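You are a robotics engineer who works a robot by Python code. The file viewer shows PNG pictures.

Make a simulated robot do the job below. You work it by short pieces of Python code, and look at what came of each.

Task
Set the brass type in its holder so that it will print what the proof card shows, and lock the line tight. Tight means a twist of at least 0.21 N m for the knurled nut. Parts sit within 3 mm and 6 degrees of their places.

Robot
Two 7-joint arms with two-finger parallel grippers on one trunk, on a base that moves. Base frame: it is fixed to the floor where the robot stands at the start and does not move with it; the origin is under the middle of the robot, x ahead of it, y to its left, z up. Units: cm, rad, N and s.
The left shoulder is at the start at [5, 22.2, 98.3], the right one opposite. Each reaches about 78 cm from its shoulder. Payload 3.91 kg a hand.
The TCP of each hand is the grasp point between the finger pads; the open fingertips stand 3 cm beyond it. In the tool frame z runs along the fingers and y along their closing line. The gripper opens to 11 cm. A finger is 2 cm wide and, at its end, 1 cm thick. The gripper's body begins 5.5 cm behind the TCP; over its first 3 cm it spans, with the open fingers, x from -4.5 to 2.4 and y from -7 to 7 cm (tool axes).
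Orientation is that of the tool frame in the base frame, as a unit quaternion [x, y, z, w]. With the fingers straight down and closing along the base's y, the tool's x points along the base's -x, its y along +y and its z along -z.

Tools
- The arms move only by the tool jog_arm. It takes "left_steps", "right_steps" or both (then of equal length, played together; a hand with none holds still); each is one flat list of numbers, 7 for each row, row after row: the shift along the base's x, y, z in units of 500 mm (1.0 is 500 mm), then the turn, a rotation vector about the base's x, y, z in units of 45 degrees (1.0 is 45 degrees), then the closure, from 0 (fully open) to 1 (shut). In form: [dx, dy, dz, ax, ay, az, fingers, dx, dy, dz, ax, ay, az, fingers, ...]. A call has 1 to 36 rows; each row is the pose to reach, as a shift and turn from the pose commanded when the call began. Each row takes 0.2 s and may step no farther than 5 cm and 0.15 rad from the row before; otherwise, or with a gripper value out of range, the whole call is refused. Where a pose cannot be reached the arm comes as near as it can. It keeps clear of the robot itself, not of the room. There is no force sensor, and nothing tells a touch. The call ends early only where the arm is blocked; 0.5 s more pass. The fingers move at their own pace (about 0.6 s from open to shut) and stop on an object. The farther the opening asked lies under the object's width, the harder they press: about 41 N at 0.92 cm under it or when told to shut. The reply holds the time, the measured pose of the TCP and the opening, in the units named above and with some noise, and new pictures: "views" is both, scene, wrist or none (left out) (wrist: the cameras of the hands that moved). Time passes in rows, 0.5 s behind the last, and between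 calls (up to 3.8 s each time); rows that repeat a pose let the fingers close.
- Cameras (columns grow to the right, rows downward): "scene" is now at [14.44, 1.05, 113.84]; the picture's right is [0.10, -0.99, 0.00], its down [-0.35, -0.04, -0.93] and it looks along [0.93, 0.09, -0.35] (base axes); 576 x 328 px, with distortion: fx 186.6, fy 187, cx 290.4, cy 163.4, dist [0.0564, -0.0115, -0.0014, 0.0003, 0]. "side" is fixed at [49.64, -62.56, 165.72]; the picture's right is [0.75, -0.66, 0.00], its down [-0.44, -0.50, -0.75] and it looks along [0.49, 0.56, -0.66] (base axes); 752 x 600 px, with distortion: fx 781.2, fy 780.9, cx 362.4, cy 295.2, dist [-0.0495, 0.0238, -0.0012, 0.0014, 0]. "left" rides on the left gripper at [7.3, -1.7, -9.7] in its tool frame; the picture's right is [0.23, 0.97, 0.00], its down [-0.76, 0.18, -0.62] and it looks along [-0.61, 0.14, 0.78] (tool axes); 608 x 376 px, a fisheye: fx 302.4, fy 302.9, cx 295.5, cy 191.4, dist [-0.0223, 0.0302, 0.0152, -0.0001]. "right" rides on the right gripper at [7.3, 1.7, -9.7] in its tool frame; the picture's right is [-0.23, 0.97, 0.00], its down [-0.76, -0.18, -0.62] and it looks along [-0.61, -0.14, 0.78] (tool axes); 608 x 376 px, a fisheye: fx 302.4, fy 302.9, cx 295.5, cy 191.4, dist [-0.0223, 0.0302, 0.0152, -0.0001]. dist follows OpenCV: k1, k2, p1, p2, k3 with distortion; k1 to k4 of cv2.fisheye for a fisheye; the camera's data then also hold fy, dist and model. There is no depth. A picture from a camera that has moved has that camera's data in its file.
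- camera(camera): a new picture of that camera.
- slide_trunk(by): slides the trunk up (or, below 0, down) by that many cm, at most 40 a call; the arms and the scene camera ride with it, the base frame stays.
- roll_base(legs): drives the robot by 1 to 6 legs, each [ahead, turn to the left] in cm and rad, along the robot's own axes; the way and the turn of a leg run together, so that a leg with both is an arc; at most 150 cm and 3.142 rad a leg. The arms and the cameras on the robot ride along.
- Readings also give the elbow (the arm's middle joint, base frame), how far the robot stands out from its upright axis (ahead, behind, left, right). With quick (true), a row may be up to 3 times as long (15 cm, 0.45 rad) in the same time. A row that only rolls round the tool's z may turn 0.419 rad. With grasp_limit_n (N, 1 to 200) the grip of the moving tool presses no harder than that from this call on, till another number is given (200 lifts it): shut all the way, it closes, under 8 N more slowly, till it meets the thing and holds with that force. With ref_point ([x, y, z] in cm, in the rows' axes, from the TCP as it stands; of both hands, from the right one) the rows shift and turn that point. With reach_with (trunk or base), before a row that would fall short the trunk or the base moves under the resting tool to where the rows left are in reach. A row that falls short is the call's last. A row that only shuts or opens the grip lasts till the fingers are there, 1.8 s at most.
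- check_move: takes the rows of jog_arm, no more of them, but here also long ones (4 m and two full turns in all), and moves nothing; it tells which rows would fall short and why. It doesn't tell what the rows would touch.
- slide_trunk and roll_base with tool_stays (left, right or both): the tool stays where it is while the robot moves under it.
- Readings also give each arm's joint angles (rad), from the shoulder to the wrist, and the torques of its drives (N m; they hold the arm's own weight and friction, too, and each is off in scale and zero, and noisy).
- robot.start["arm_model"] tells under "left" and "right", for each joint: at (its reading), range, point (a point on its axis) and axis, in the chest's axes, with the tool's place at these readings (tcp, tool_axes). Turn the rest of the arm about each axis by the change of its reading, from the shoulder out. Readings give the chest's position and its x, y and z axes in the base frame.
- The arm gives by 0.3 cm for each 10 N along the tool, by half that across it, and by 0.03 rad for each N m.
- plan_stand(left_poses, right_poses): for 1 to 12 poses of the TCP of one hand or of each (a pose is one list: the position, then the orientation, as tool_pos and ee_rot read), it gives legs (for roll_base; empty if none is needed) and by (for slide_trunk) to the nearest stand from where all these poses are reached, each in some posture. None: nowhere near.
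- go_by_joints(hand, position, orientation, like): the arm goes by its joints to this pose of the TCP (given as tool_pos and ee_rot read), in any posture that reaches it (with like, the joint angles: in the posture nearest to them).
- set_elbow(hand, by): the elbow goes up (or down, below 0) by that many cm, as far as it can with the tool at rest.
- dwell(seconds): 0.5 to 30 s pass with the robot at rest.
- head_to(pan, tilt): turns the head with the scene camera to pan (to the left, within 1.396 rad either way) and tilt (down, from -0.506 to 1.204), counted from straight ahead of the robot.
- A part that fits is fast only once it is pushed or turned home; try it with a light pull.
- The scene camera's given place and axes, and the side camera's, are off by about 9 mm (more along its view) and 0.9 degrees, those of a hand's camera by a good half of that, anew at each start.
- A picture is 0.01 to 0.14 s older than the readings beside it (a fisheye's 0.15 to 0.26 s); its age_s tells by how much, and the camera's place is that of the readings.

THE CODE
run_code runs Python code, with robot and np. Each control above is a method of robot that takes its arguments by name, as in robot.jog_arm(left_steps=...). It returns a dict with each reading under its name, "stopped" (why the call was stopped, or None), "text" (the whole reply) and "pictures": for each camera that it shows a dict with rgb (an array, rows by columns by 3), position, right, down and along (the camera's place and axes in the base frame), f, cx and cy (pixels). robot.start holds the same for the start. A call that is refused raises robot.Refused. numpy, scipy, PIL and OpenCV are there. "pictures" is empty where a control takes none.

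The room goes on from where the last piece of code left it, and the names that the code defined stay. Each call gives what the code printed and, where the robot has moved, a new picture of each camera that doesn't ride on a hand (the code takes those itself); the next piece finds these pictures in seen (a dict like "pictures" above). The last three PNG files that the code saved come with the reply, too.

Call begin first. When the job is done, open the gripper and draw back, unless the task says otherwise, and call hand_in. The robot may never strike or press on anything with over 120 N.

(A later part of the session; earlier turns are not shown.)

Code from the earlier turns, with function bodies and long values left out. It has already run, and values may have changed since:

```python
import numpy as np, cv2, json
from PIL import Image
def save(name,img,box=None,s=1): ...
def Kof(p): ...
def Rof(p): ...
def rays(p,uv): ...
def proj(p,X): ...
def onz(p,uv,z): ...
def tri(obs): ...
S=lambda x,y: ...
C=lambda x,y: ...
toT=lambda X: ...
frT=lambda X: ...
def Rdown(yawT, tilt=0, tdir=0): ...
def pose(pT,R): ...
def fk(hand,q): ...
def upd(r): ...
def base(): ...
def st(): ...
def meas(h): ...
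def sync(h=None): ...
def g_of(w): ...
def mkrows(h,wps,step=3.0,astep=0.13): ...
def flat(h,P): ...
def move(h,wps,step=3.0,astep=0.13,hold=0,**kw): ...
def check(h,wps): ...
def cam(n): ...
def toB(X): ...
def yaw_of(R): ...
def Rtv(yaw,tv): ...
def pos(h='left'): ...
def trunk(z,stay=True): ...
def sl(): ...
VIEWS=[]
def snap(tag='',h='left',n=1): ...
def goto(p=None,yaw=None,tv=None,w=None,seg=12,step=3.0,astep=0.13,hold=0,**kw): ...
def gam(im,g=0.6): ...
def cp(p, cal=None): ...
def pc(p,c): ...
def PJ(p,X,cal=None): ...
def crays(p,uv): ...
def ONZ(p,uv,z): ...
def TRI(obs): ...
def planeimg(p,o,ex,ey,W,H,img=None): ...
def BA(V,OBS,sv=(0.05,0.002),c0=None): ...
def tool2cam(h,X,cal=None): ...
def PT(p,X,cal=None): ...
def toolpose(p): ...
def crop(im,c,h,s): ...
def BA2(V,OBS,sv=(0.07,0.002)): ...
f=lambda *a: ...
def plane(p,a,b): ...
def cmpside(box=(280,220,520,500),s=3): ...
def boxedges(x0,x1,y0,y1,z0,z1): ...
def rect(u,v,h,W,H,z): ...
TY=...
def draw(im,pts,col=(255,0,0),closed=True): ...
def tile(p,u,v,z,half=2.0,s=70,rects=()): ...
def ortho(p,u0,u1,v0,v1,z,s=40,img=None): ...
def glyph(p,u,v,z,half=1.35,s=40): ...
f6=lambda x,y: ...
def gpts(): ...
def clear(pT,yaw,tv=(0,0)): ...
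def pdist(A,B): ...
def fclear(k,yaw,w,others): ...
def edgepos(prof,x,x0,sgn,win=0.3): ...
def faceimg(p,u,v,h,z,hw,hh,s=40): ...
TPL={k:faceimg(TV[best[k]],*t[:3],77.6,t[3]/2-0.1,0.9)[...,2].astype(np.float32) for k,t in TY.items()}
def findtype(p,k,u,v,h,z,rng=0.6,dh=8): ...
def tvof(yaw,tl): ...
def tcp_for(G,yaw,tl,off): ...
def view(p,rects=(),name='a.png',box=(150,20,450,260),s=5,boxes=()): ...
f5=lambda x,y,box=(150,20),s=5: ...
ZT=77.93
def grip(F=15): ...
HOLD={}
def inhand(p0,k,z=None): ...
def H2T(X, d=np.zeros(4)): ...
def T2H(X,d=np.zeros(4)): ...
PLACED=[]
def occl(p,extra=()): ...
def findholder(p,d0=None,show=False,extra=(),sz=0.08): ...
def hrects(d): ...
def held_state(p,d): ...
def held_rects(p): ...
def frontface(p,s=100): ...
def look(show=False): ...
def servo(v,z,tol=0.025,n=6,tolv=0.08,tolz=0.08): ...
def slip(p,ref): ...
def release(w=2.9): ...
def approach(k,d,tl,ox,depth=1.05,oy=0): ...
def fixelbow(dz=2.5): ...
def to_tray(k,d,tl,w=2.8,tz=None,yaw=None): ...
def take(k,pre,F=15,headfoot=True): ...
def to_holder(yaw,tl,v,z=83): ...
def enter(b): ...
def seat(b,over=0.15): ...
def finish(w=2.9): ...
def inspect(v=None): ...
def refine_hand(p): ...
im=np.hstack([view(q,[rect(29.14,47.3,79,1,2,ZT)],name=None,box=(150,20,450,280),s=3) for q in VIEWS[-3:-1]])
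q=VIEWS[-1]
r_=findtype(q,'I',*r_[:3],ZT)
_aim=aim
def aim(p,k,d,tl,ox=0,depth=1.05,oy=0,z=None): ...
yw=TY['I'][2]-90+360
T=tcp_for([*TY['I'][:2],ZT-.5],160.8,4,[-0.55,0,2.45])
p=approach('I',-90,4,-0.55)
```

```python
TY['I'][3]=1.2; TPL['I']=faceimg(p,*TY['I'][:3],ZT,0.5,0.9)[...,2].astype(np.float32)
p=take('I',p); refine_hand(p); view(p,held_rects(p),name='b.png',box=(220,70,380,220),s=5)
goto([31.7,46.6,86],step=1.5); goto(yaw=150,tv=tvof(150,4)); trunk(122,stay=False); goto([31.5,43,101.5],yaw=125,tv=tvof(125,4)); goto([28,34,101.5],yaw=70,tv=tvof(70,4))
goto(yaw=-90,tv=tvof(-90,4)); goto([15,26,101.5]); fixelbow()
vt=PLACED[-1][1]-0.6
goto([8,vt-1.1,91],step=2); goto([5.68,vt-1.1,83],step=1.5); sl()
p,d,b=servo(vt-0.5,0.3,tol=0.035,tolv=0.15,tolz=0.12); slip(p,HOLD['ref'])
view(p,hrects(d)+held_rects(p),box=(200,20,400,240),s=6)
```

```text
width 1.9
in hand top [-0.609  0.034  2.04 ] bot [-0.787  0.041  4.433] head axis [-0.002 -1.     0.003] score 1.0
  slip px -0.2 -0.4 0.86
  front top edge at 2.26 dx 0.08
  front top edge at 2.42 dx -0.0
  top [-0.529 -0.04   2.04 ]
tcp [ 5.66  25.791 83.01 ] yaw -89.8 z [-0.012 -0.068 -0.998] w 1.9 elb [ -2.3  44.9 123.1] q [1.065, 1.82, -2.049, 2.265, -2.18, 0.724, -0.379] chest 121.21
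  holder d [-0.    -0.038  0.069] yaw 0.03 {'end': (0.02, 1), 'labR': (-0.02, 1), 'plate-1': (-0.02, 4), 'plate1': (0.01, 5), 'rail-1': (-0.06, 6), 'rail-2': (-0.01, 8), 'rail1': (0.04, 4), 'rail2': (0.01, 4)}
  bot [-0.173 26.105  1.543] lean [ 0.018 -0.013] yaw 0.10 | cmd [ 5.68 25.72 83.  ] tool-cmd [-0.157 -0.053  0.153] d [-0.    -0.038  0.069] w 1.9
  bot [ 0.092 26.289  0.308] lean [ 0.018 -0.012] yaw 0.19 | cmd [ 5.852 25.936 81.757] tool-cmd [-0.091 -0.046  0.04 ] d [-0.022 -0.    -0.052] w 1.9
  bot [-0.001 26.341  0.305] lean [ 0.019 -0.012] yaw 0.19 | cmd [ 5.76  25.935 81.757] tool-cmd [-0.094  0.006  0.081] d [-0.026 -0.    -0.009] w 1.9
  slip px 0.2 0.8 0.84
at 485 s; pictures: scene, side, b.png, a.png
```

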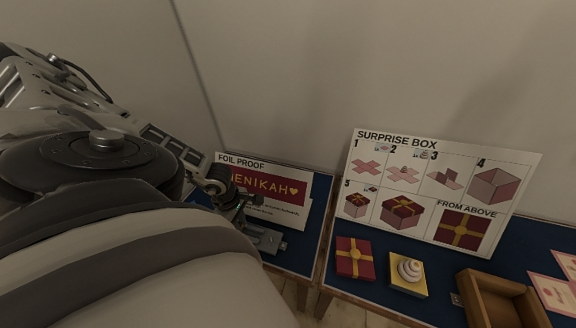

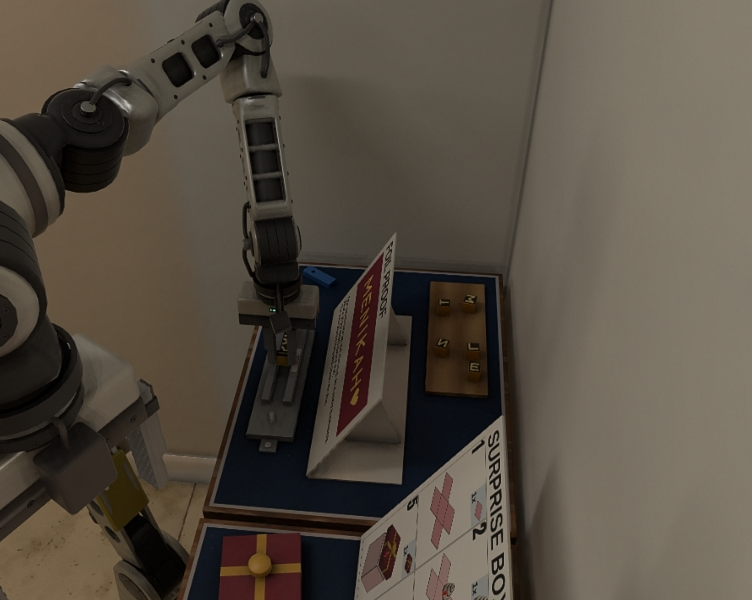

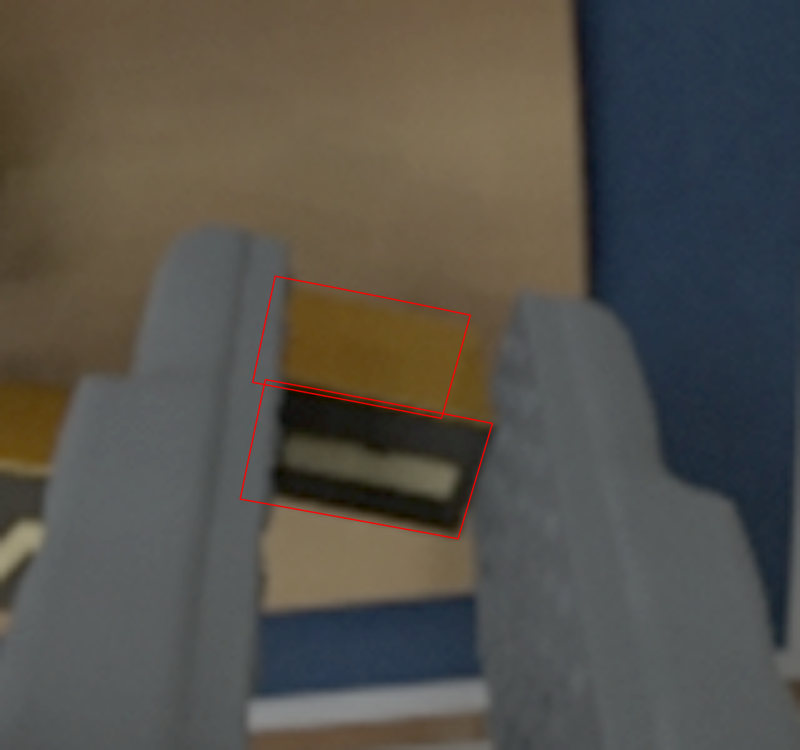

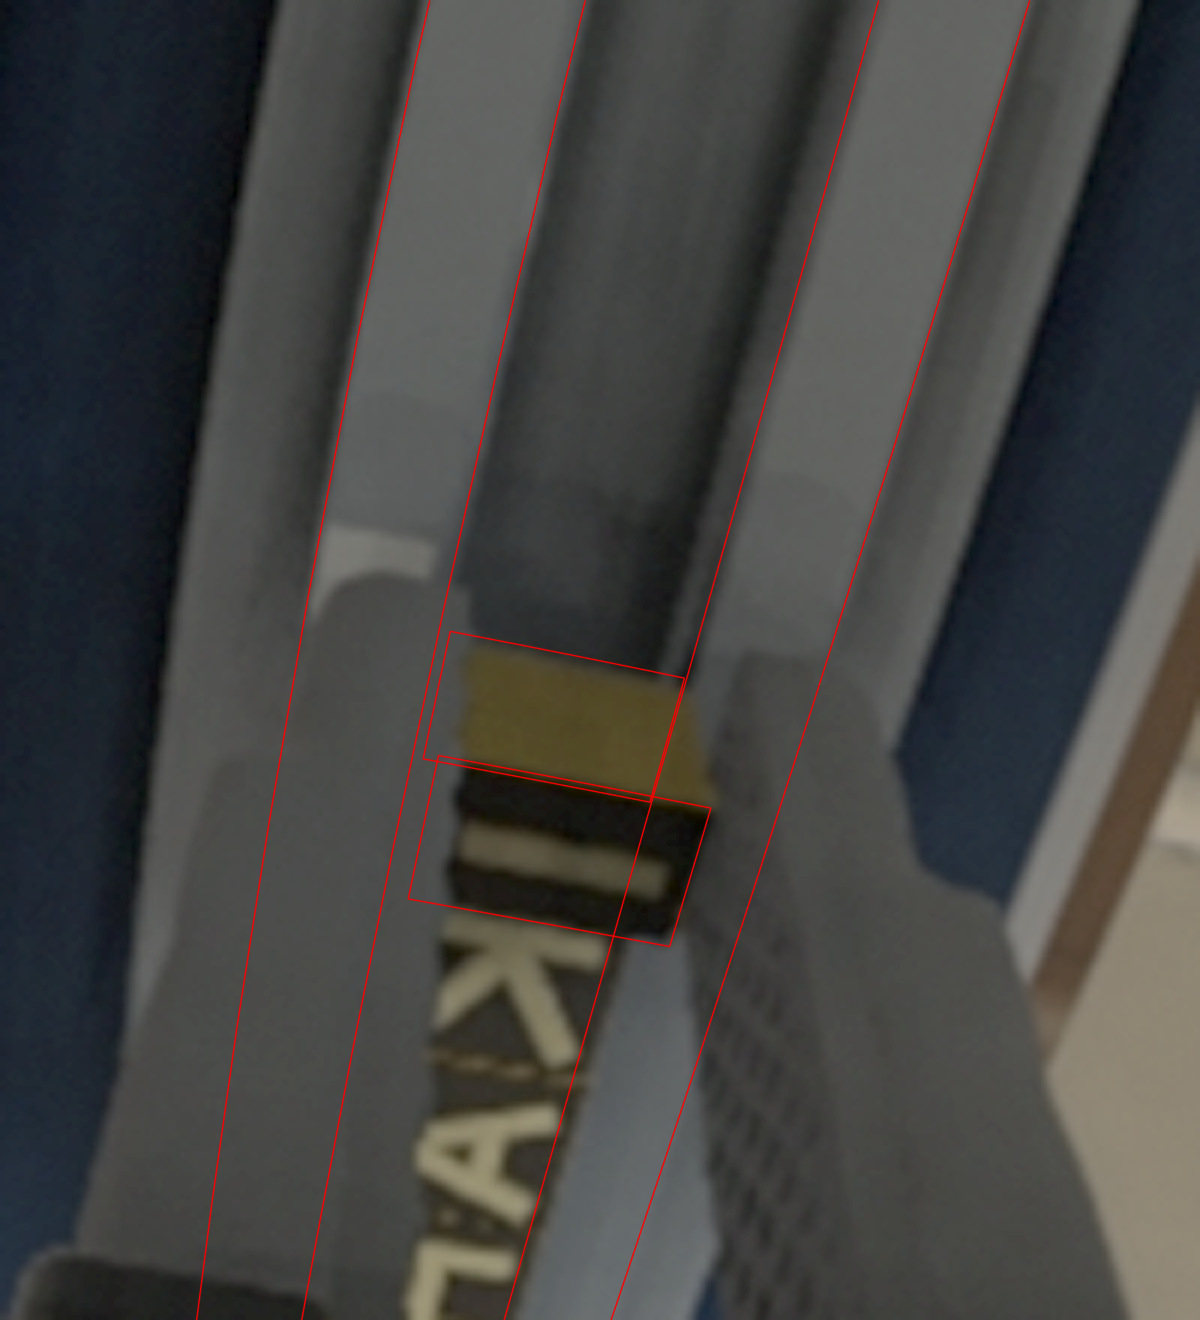

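```python
HOLD['ref']=p
p,d,b,ok=enter(b); print(ok)
if ok:
    p,d,b=seat(b,0.1); view(p,hrects(d)+held_rects(p),name='b.png',box=(220,70,380,230),s=6)
    p,d=finish()
else: view(p,hrects(d)+held_rects(p),box=(200,0,400,220),s=6)
```

```text
bot [-0.016 26.462 -0.308] lean [ 0.017 -0.012] yaw 0.30 | cmd [ 5.761 25.935 81.102] tool-cmd [-0.084  0.128  0.178] d [ 0.006 -0.     0.046] w 1.9
  slip px -0.2 -0.2 0.84
[1.48, 4.29, 3.93, 1.54, 0.01, -0.12, -0.07]
True
  bot [ 0.02  26.428 -0.919] lean [ 0.022 -0.016] yaw 0.21 | cmd [ 5.769 25.935 80.59 ] tool-cmd [-0.082  0.086 -0.009] d [-0.032 -0.    -0.042] w 1.9
  bot [ 0.014 26.719 -0.945] lean [ 0.021 -0.012] yaw 0.27 | cmd [ 5.757 26.427 80.59 ] tool-cmd [-0.068 -0.108 -0.051] d [-0.022 -0.    -0.058] w 1.9
  slip px -0.2 -0.2 0.84
[1.25, 3.79, 3.92, 1.8, 0.01, -0.13, -0.06]
  bot [ 0.017 26.704 -0.944] lean [ 0.021 -0.011] yaw 0.25 | cmd [ 5.757 26.377 80.535] tool-cmd [-0.071 -0.071  0.002] d [-0.028 -0.    -0.061] w 1.9
  slip px -0.2 -0.2 0.85
[1.21, 4.44, 4.07, 1.7, 0.0, -0.12, -0.06]
  slip px -3.0 -3.4 0.71
  holder d [ 0.004 -0.03  -0.063] yaw -0.12 {'labR': (0.0, 1), 'plate-1': (-0.01, 9), 'plate1': (0.01, 5), 'rail-1': (-0.06, 4), 'rail-2': (-0.0, 11), 'rail1': (0.03, 2), 'rail2': (-0.01, 6)}
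heart [ 0.002 33.705] exp 33.75 yaw 4.2 score 0.96
H [ 0.001 31.91 ] exp 31.95 yaw -1.0 score 0.96
A [-0.027 30.155] exp 30.12 yaw 1.2 score 0.97
K [ 0.029 28.302] exp 28.32 yaw -0.4 score 0.98
I [ 0.042 26.73 ] exp 26.82 yaw 2.0 score 0.93
at 498 s; pictures: scene, side, b.png, a.png
```

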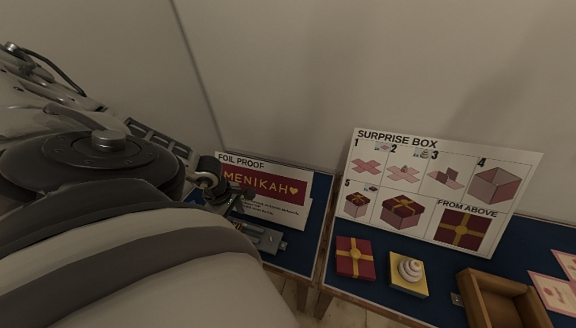

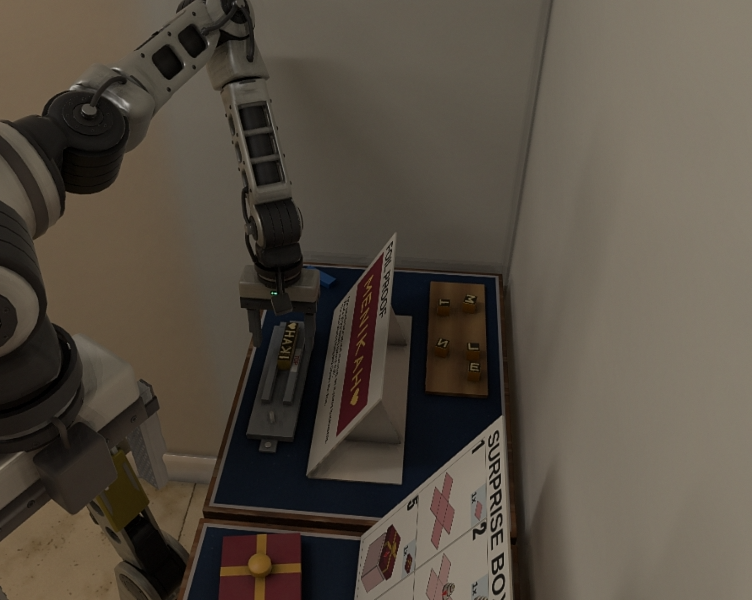

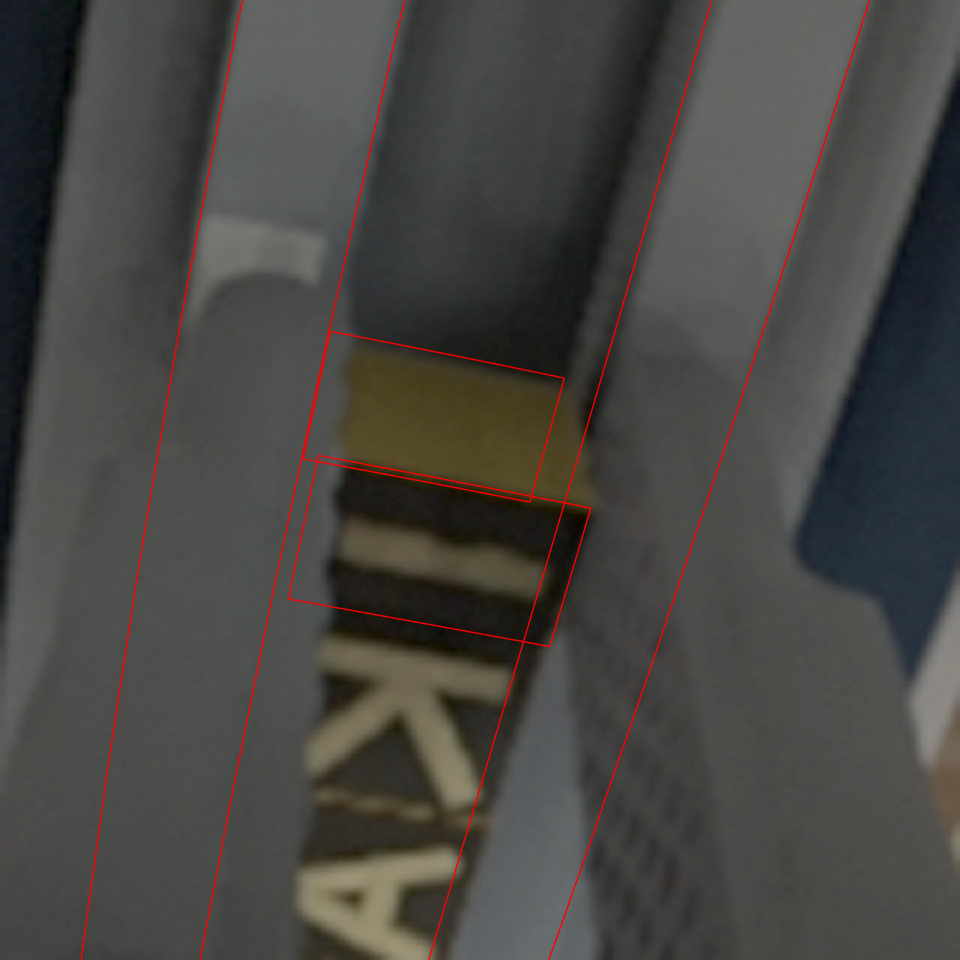

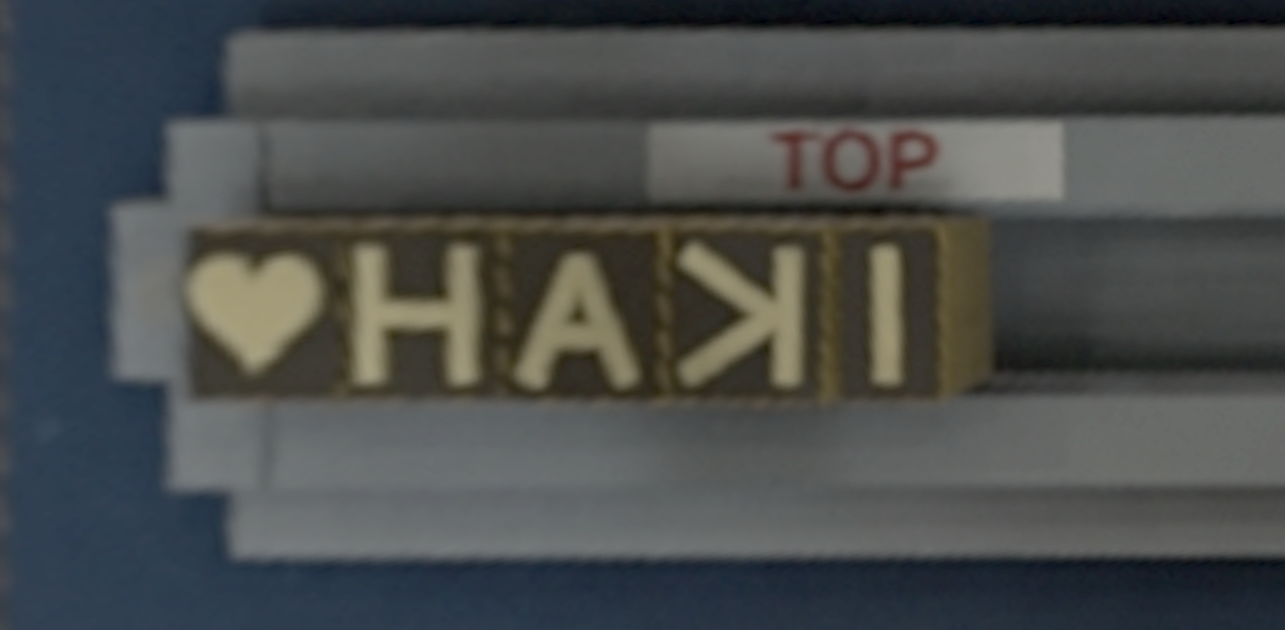

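```python
to_tray('N',-90,6); p=approach('N',-90,6,-0.2)
```

```text
[29.821 32.858 79.867] {'back': 1.8, 'left': 15.6, 'card': 1.7}
tcp [ 30.182  32.878 101.53 ] yaw -18.0 z [ 0.096 -0.037 -0.995] w 2.77 elb [  1.3  43.3 121.9] q [1.201, 1.696, -1.25, 1.58, -1.532, 1.421, 0.106] chest 120.37
N at [29.94 32.63 72.25  0.96] target [29.884 32.646 79.992] yaw -17.8 tool-cmd [-0.11  -0.106 -0.049] {'back': 1.7, 'left': 15.9, 'card': 1.8}
N at [29.98 32.7  72.96  0.94] target [29.928 32.721 79.992] yaw -17.0 tool-cmd [-0.127 -0.074  0.05 ] {'back': 1.7, 'left': 15.8, 'card': 1.8}
N at [30.07 32.72 72.06  0.96] target [30.017 32.737 79.992] yaw -17.9 tool-cmd [ 0.033 -0.048  0.012] {'back': 1.6, 'left': 15.8, 'card': 1.9}
tcp [29.874 32.796 80.09 ] yaw -16.9 z [ 0.099 -0.035 -0.995] w 2.77 elb [  6.1  39.8 116.5] q [0.855, 1.435, -1.527, 1.311, -1.484, 0.799, 0.079] chest 120.37
miss in tool axes [-0.032 -0.002 -0.026]
at 515 s; pictures: scene, side, a.png
```

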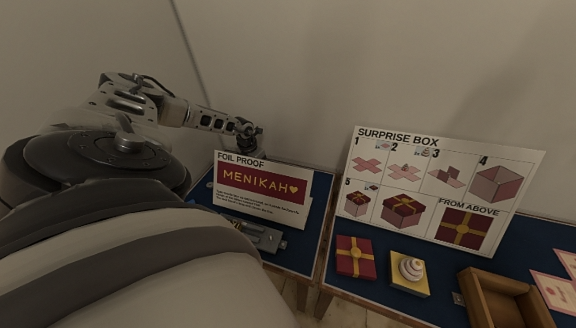

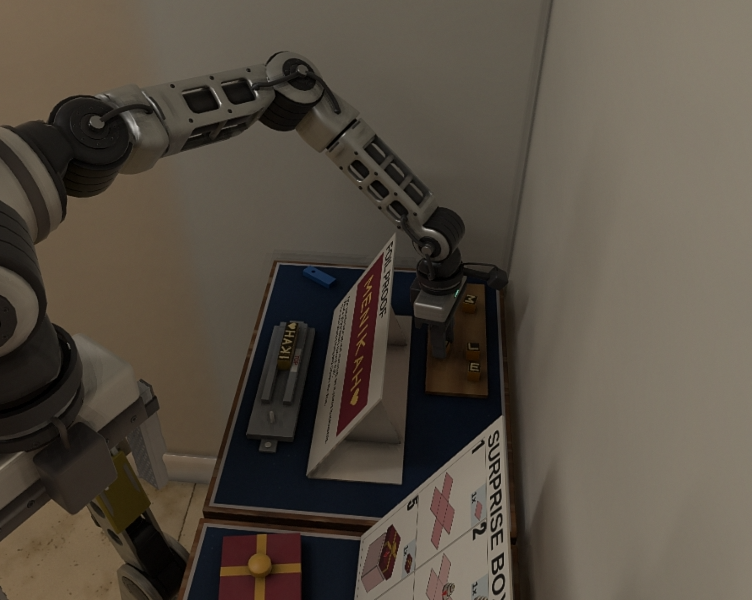

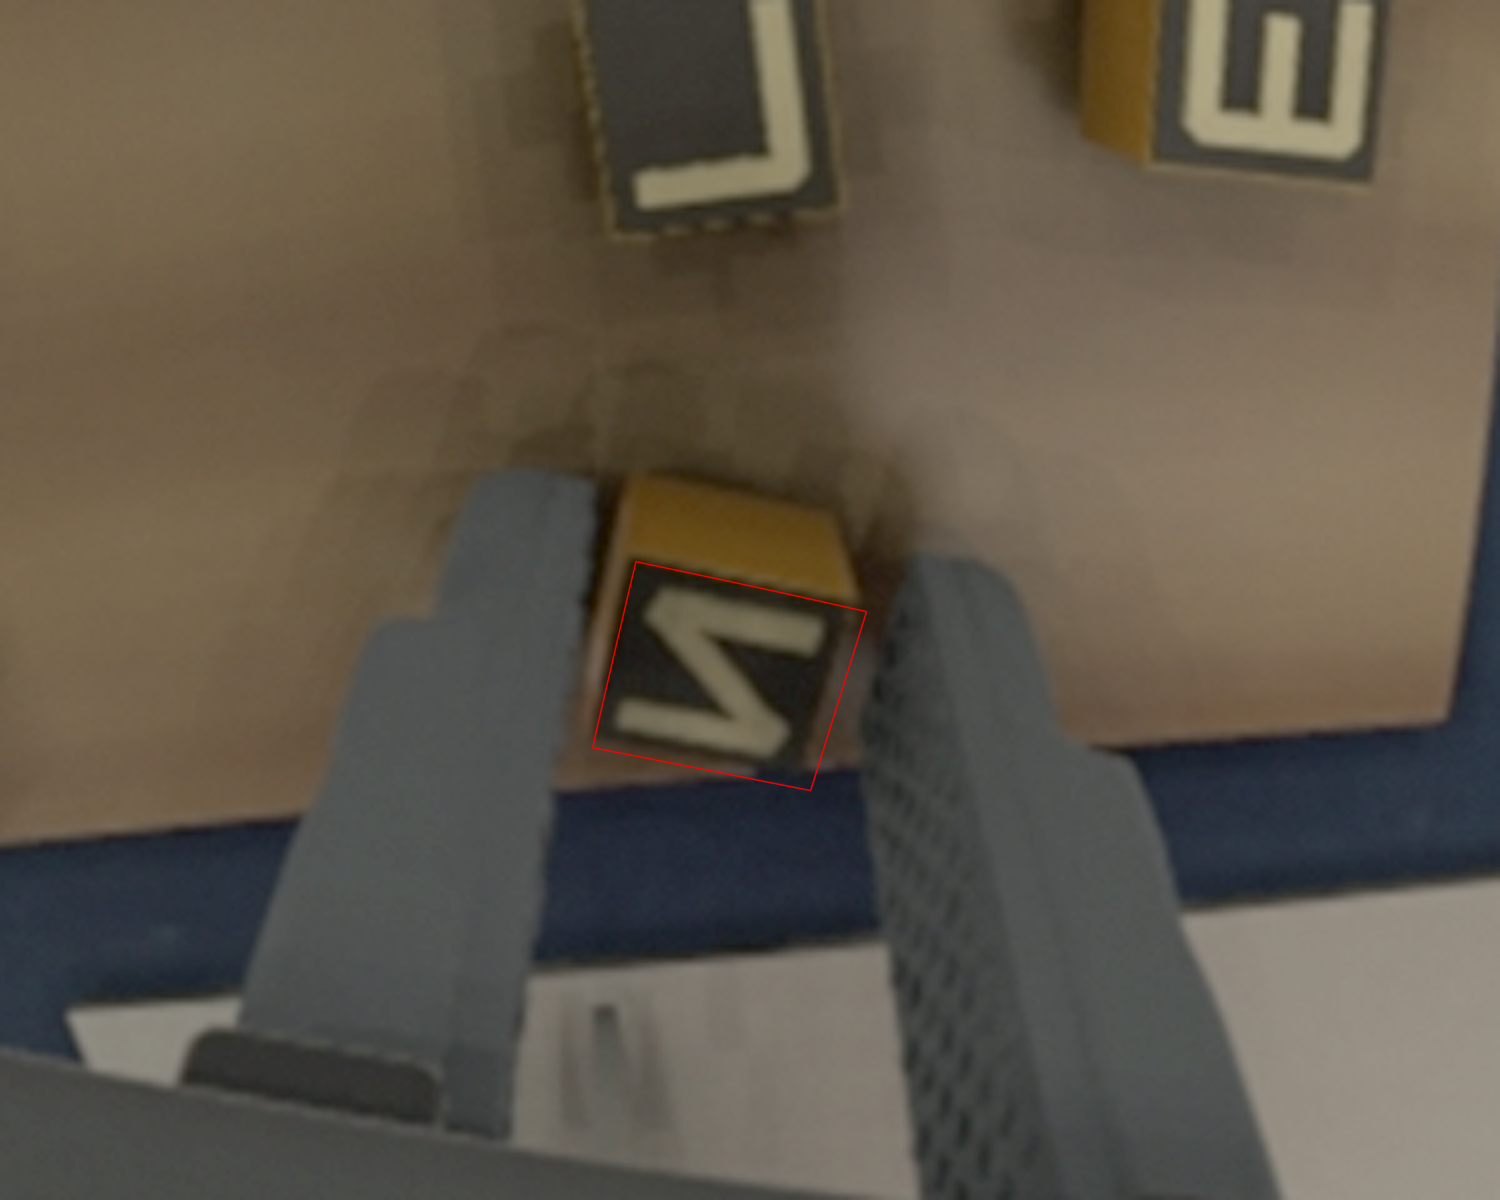

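```python
def deliver(k,yaw,tl,over=0.12):
    vt=PLACED[-1][1]-TY[k][3]/2
    to_holder(yaw,tl,vt-0.9)
    p,d,b=servo(vt-0.6,0.3,tol=0.035,tolv=0.15,tolz=0.12); s=slip(p,HOLD['ref'])
    view(p,hrects(d)+held_rects(p),name='c.png',box=(200,20,400,240),s=4)
    if abs(b[0])>0.07: print('not centred'); return p,d,b,False
    HOLD['ref']=p
    p,d,b,ok=enter(b); print('entered',ok)
    if not ok: view(p,hrects(d)+held_rects(p),box=(200,0,400,220),s=6); return p,d,b,False
    p,d,b=seat(b,over); view(p,hrects(d)+held_rects(p),name='b.png',box=(220,70,380,230),s=5)
    p,d=finish(); return p,d,b,True
p=take('N',p); refine_hand(p)
assert 1.85<p['w']<2.05
p,d,b,ok=deliver('N',-90,6)
```

```text
width 1.96
in hand top [-0.191 -0.011  2.031] bot [-0.441 -0.02   4.417] head axis [ 0.016 -1.    -0.002] score 0.96
  slip px 0.0 0.0 0.97
  front top edge at 2.25 dx 0.085
  front top edge at 2.47 dx -0.025
  top [-0.131 -0.04   2.031]
tcp [ 5.63  24.467 83.07 ] yaw -89.9 z [-0.008 -0.108 -0.994] w 1.96 elb [ -3.   45.5 122.1] q [1.129, 1.854, -2.059, 2.304, -2.131, 0.747, -0.424] chest 119.93
  holder d [ 0.025  0.007 -0.027] yaw -0.08 {'end': (-0.0, 2), 'plate-1': (-0.02, 4), 'plate1': (0.01, 5), 'rail-1': (-0.06, 4), 'rail-2': (-0.01, 5), 'rail1': (0.04, 4), 'rail2': (0.01, 4)}
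  bot [-0.095 24.424  1.516] lean [0.013 0.008] yaw -0.15 | cmd [ 5.68 24.42 83.  ] tool-cmd [-0.065  0.106 -0.008] d [ 0.025  0.007 -0.027] w 1.96
  bot [ 0.071 24.672  0.347] lean [0.012 0.007] yaw -0.08 | cmd [ 5.774 24.716 81.784] tool-cmd [ 0.008 -0.036  0.064] d [ 0.029 -0.086 -0.003] w 1.96
  bot [-0.049 24.742  0.32 ] lean [0.014 0.004] yaw -0.08 | cmd [ 5.704 24.716 81.784] tool-cmd [-0.01   0.128  0.033] d [ 0.054  0.013 -0.007] w 1.96
  bot [ 0.08  24.678  0.424] lean [0.011 0.007] yaw -0.06 | cmd [ 5.752 24.716 81.784] tool-cmd [0.143 0.138 0.163] d [0.135 0.082 0.02 ] w 1.96
  bot [-0.009 24.647  0.244] lean [0.014 0.007] yaw -0.17 | cmd [ 5.672 24.716 81.66 ] tool-cmd [0.013 0.068 0.06 ] d [-0.     0.043 -0.027] w 1.96
  slip px 0.0 -0.2 0.86
  bot [-0.012 24.568 -0.295] lean [0.008 0.006] yaw -0.13 | cmd [ 5.677 24.716 81.066] tool-cmd [-0.026 -0.022  0.136] d [-0.017  0.033 -0.007] w 1.96
  slip px 0.0 0.0 0.98
[0.29, 3.94, 3.04, 1.95, 0.3, -0.02, -0.09]
entered True
  bot [ 0.005 24.636 -0.809] lean [0.005 0.005] yaw -0.07 | cmd [ 5.683 24.716 80.54 ] tool-cmd [0.1   0.107 0.083] d [ 0.106  0.097 -0.07 ] w 1.96
  bot [ 0.001 25.379 -0.925] lean [0.007 0.013] yaw 0.05 | cmd [ 5.677 25.521 80.54 ] tool-cmd [-0.058 -0.067 -0.002] d [-0.05 -0.03 -0.04] w 1.96
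  slip px 0.0 0.0 0.99
[-0.34, 4.25, 2.4, 1.73, 0.28, 0.39, -0.07]
  bot [ 0.002 25.382 -0.891] lean [0.005 0.006] yaw 0.14 | cmd [ 5.677 25.471 80.465] tool-cmd [ 0.044 -0.066  0.2  ] d [ 0.055 -0.071  0.053] w 1.96
  slip px 0.0 0.2 0.98
[-0.04, 3.36, 2.64, 2.32, 0.35, 0.02, -0.07]
  slip px -2.8 -2.0 0.86
  holder d [ 0.045 -0.082 -0.026] yaw -0.14 {'end': (0.03, 1), 'labL': (0.01, 1), 'labR': (-0.01, 1), 'plate-1': (-0.01, 10), 'plate1': (0.01, 5), 'rail-1': (-0.06, 4), 'rail-2': (-0.0, 12), 'rail1': (0.04, 3), 'rail2': (-0.01, 7)}
heart [ 0.002 33.716] exp 33.75 yaw 2.2 score 0.97
H [-0.007 31.906] exp 31.95 yaw -0.9 score 0.97
A [-0.039 30.163] exp 30.12 yaw 1.7 score 0.97
K [ 0.017 28.328] exp 28.32 yaw 0.4 score 0.97
I [ 0.038 26.871] exp 26.82 yaw 1.1 score 0.90
N [-0.059 25.349] exp 25.32 yaw -0.4 score 0.96
at 553 s; pictures: scene, side, c.png, b.png, a.png
```

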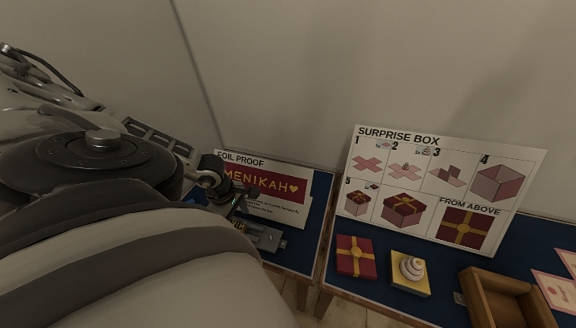

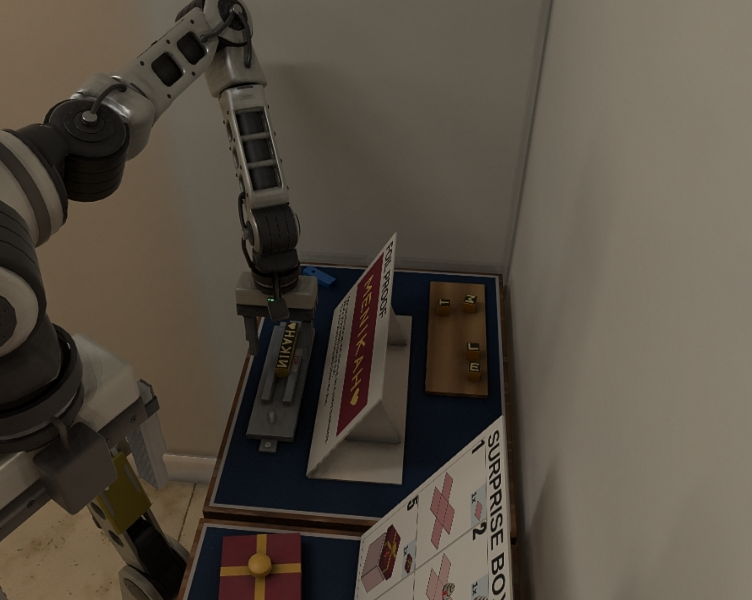

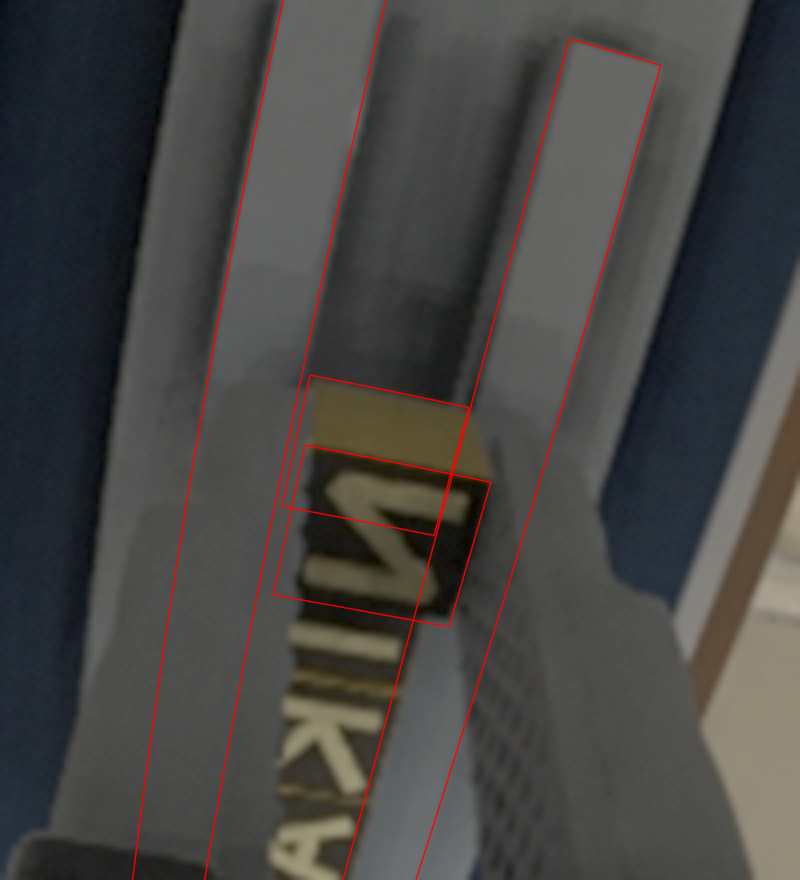

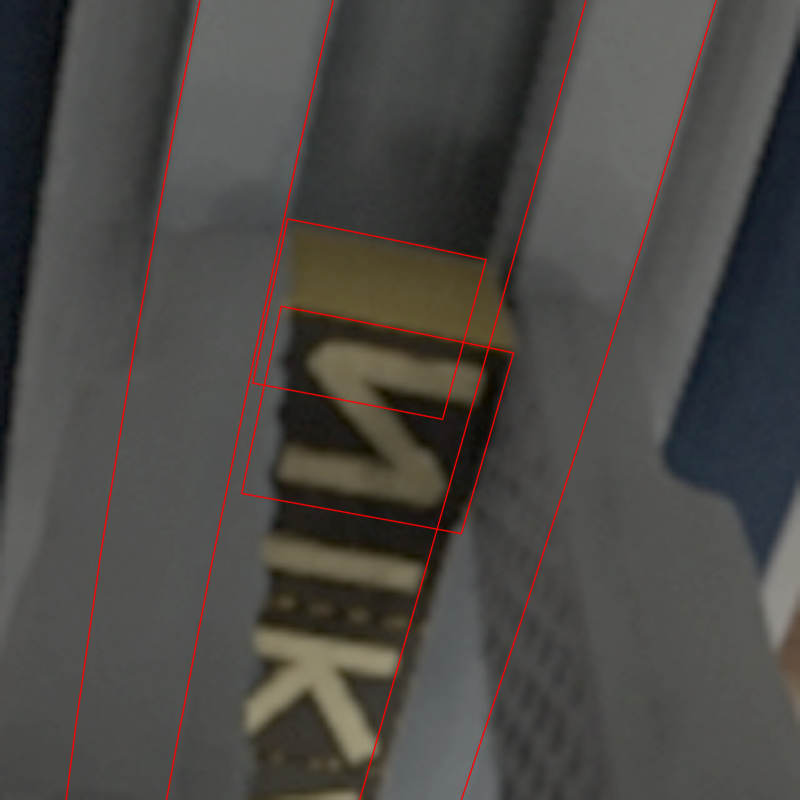

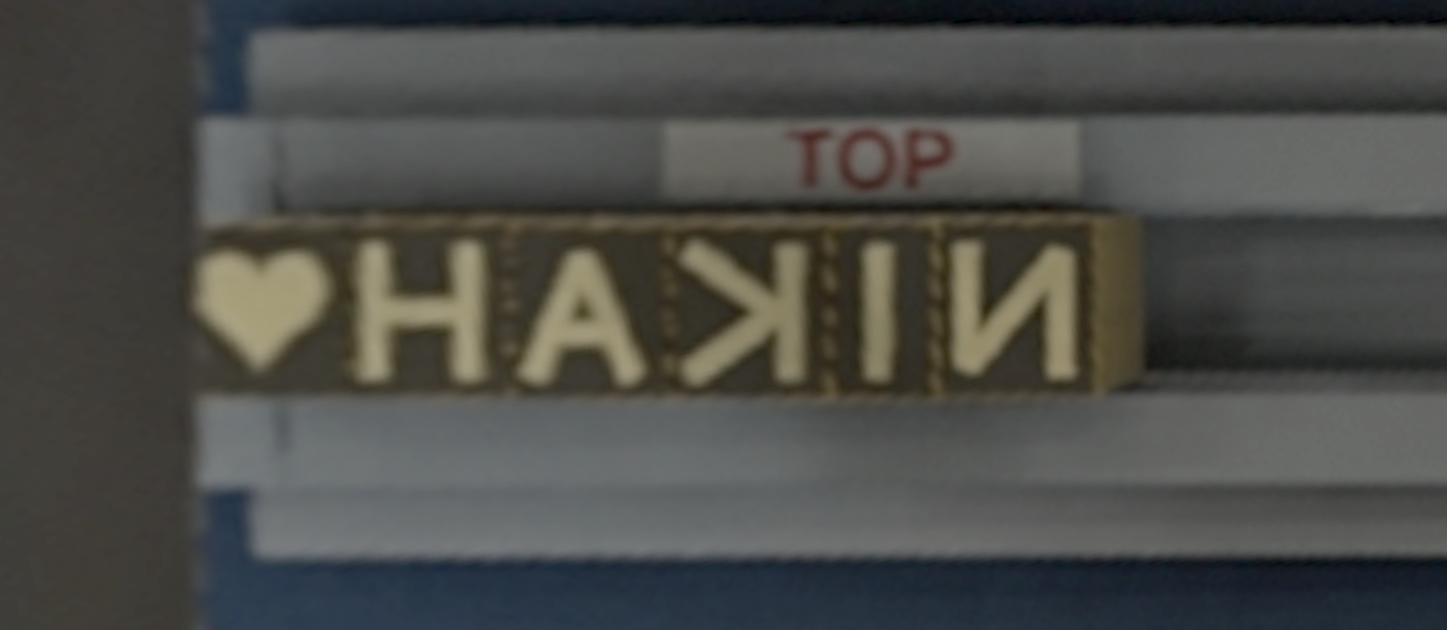

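```python
PLACED[-1]=('N',24.45)
to_tray('E',-90,0,yaw=-181); p=approach('E',-90,0,-0.2)
```

```text
[35.071 28.05  79.88 ] {'back': 0.8, 'left': 21.2, 'card': 2.3}
tcp [ 34.346  27.899 101.59 ] yaw 179.2 z [-0.005  0.007 -1.   ] w 2.78 elb [  7.7  38.8 118.9] q [1.23, 1.407, -1.162, 1.344, -1.642, 1.635, -2.704] chest 120.41
E at [ 35.09  28.04 -91.91   0.95] target [34.894 28.047 79.88 ] yaw -181.9 tool-cmd [-0.197  0.135  0.075] {'back': 0.9, 'left': 21.2, 'card': 2.1}
E at [ 35.25  27.92 -91.6    0.95] target [35.048 27.928 79.88 ] yaw -181.6 tool-cmd [ 0.035 -0.039  0.036] {'back': 0.8, 'left': 21.3, 'card': 2.3}
E at [ 35.1   28.01 -91.17   0.96] target [34.896 28.01  79.88 ] yaw -181.2 tool-cmd [-0.071 -0.036  0.17 ] {'back': 0.9, 'left': 21.2, 'card': 2.1}
tcp [35.01  27.951 80.06 ] yaw 178.3 z [-0.002  0.004 -1.   ] w 2.78 elb [ 10.3  34.5 111.9] q [0.862, 1.157, -1.29, 0.995, -1.6, 1.112, -2.834] chest 120.4
miss in tool axes [0.058 0.088 0.146]
at 572 s; pictures: scene, side, a.png
```

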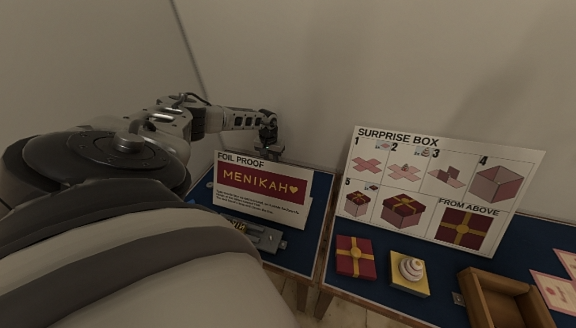

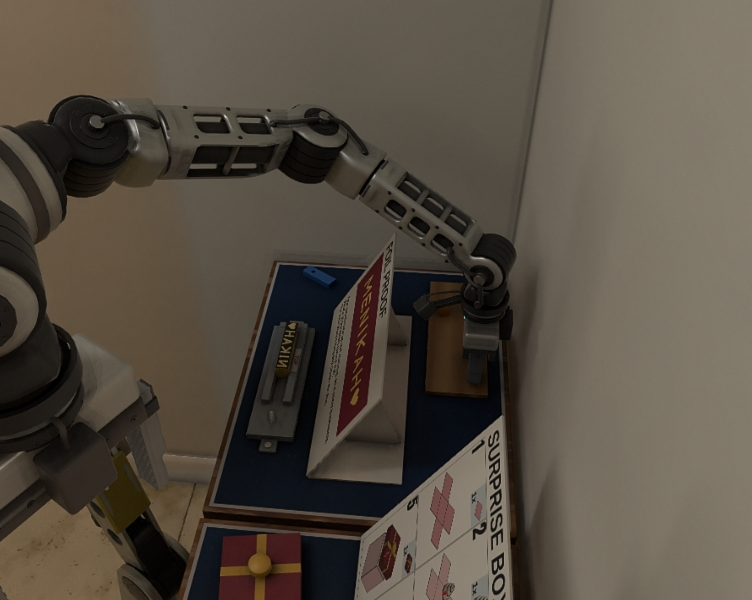

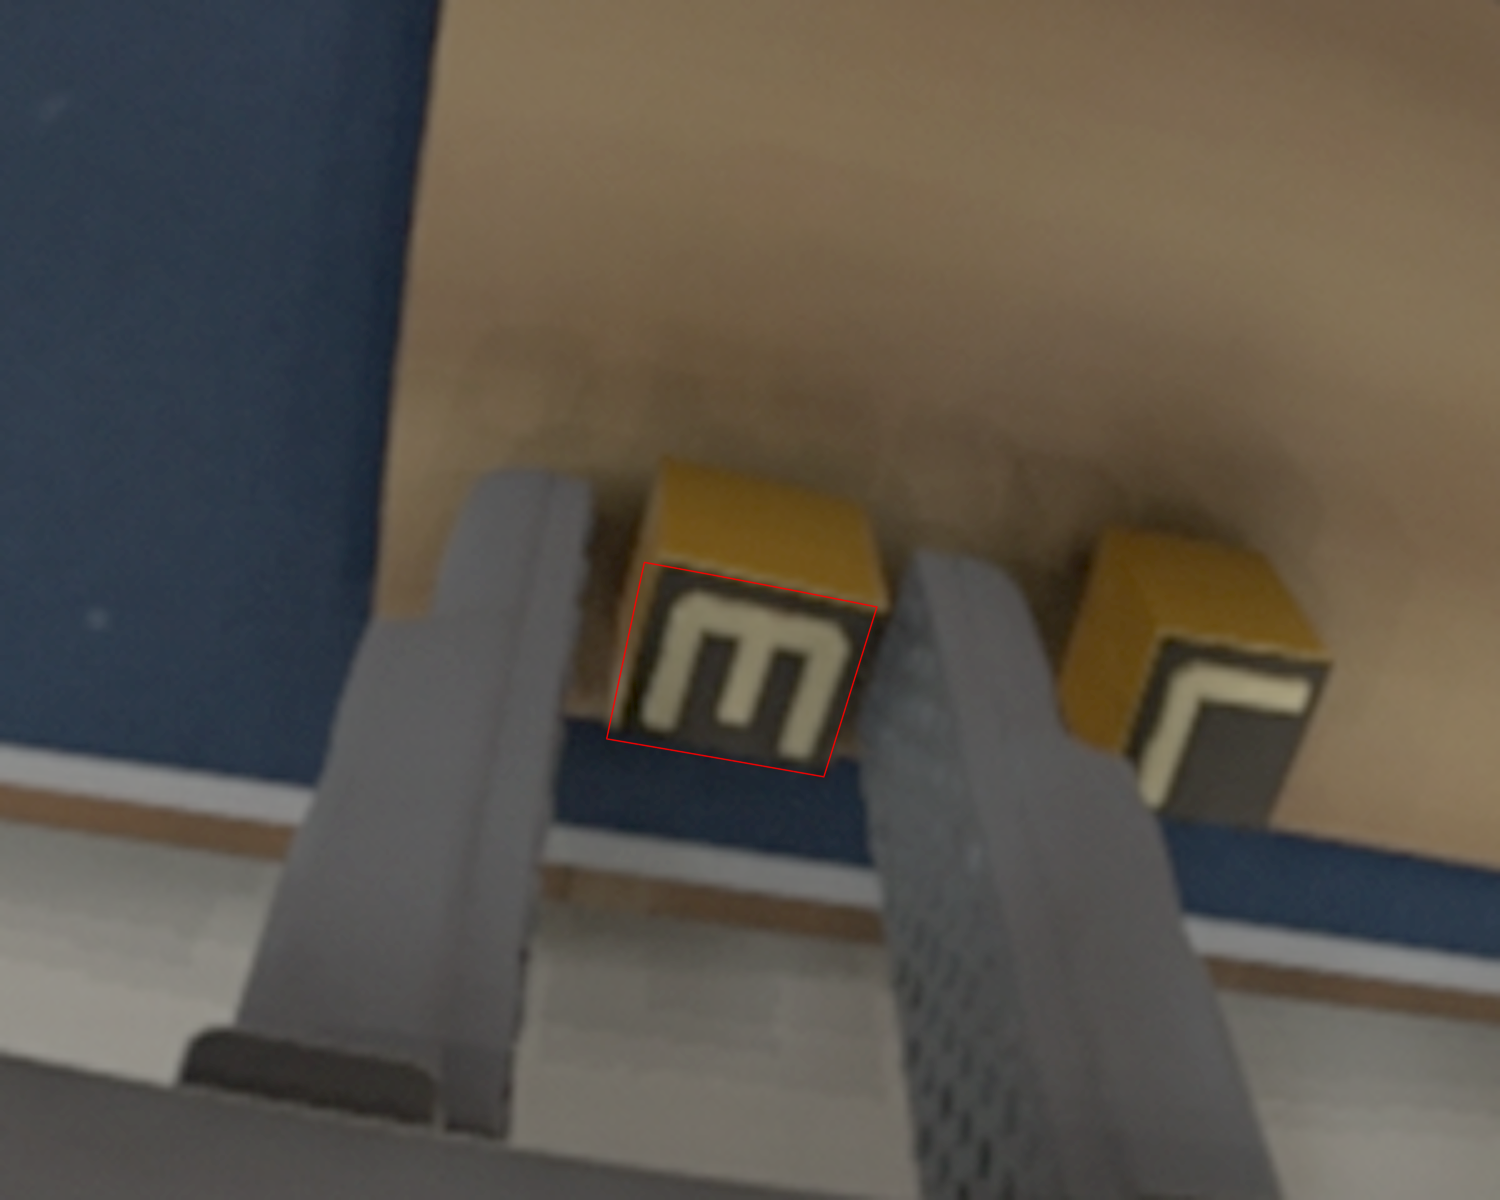

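```python
goto(pos()+[-0.12,0.1,-0.08]); p=snap('pre',n=2); aim(p,'E',-90,0,-0.2)
p=take('E',p); refine_hand(p)
assert 1.85<p['w']<2.05
p,d,b,ok=deliver('E',-90,0)
```

```text
E at [ 35.24  28.14 -91.72   0.93] target [35.042 28.141 79.88 ] yaw -181.7 tool-cmd [0.01  0.099 0.12 ] {'back': 0.8, 'left': 21.1, 'card': 2.3}
width 1.95
in hand top [-0.331 -0.021  1.965] bot [-0.334 -0.035  4.365] head axis [ 0.002 -1.    -0.006] score 0.94
  slip px 0.0 0.0 0.99
  front top edge at 2.36 dx 0.03
  front top edge at 2.42 dx -0.0
  top [-0.301 -0.04   1.965]
tcp [ 5.615 22.747 82.98 ] yaw -90.1 z [-0.009 -0.005 -1.   ] w 1.95 elb [  0.2  43.9 120.8] q [1.019, 1.719, -1.937, 2.344, -2.243, 0.902, -0.199] chest 119.94
  holder d [0.003 0.021 0.002] yaw -0.02 {'end': (-0.0, 2), 'plate-1': (-0.01, 5), 'plate1': (0.01, 4), 'rail-1': (-0.07, 3), 'rail-2': (-0.01, 5), 'rail1': (0.04, 3), 'rail2': (0.01, 3)}
  bot [-0.08  22.89   1.524] lean [0.018 0.004] yaw -0.41 | cmd [ 5.68 22.65 83.  ] tool-cmd [-0.057 -0.031 -0.038] d [0.003 0.021 0.002] w 1.95
  bot [-0.02  22.876  0.362] lean [0.018 0.004] yaw 0.15 | cmd [ 5.76  22.65  81.776] tool-cmd [-0.09  -0.1    0.086] d [-0.01  -0.034  0.064] w 1.95
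  slip px 0.2 -0.4 0.75
  bot [ 0.044 22.845 -0.39 ] lean [0.019 0.003] yaw 0.04 | cmd [ 5.77  22.65  81.064] tool-cmd [-0.047 -0.08  -0.028] d [-0.031  0.019 -0.01 ] w 1.95
  slip px 0.0 0.0 0.85
[2.21, 4.62, 4.0, 2.12, -0.01, -0.09, -0.06]
entered True
  bot [ 0.014 22.831 -0.822] lean [0.014 0.004] yaw 0.05 | cmd [ 5.748 22.65  80.634] tool-cmd [-0.024 -0.025 -0.007] d [0.014 0.085 0.014] w 1.95
  bot [ 0.004 23.589 -0.779] lean [0.011 0.012] yaw 0.07 | cmd [ 5.738 23.49  80.634] tool-cmd [-0.095 -0.118 -0.077] d [-0.051  0.059 -0.101] w 1.95
  slip px -0.2 0.6 0.94
[1.05, 5.29, 3.01, 1.26, 0.1, 0.45, -0.03]
  bot [ 0.007 23.588 -0.911] lean [0.017 0.012] yaw 0.17 | cmd [ 5.738 23.44  80.413] tool-cmd [-0.004 -0.129  0.109] d [ 0.034 -0.    -0.003] w 1.95
  slip px -0.2 0.6 0.82
[1.18, 5.11, 2.88, 1.44, 0.06, 0.45, -0.06]
  slip px 0.0 -4.2 0.68
  holder d [ 0.165  0.09  -0.14 ] yaw -0.15 {'end': (0.02, 2), 'labL': (0.01, 1), 'labR': (-0.02, 1), 'plate-1': (-0.01, 11), 'plate1': (0.01, 6), 'rail-1': (-0.07, 2), 'rail-2': (-0.01, 12), 'rail1': (0.05, 2), 'rail2': (-0.01, 8)}
heart [-0.007 33.632] exp 33.75 yaw 1.3 score 0.86
H [-0.006 31.885] exp 31.95 yaw -0.7 score 0.95
A [-0.027 30.149] exp 30.12 yaw 1.6 score 0.98
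K [ 0.018 28.328] exp 28.32 yaw 0.9 score 0.98
I [ 0.038 26.876] exp 26.82 yaw 1.5 score 0.93
N [-0.044 25.361] exp 25.35 yaw -0.2 score 0.95
E [ 0.049 23.511] exp 23.55 yaw 2.7 score 0.96
at 609 s; pictures: scene, side, c.png, b.png, a.png
```

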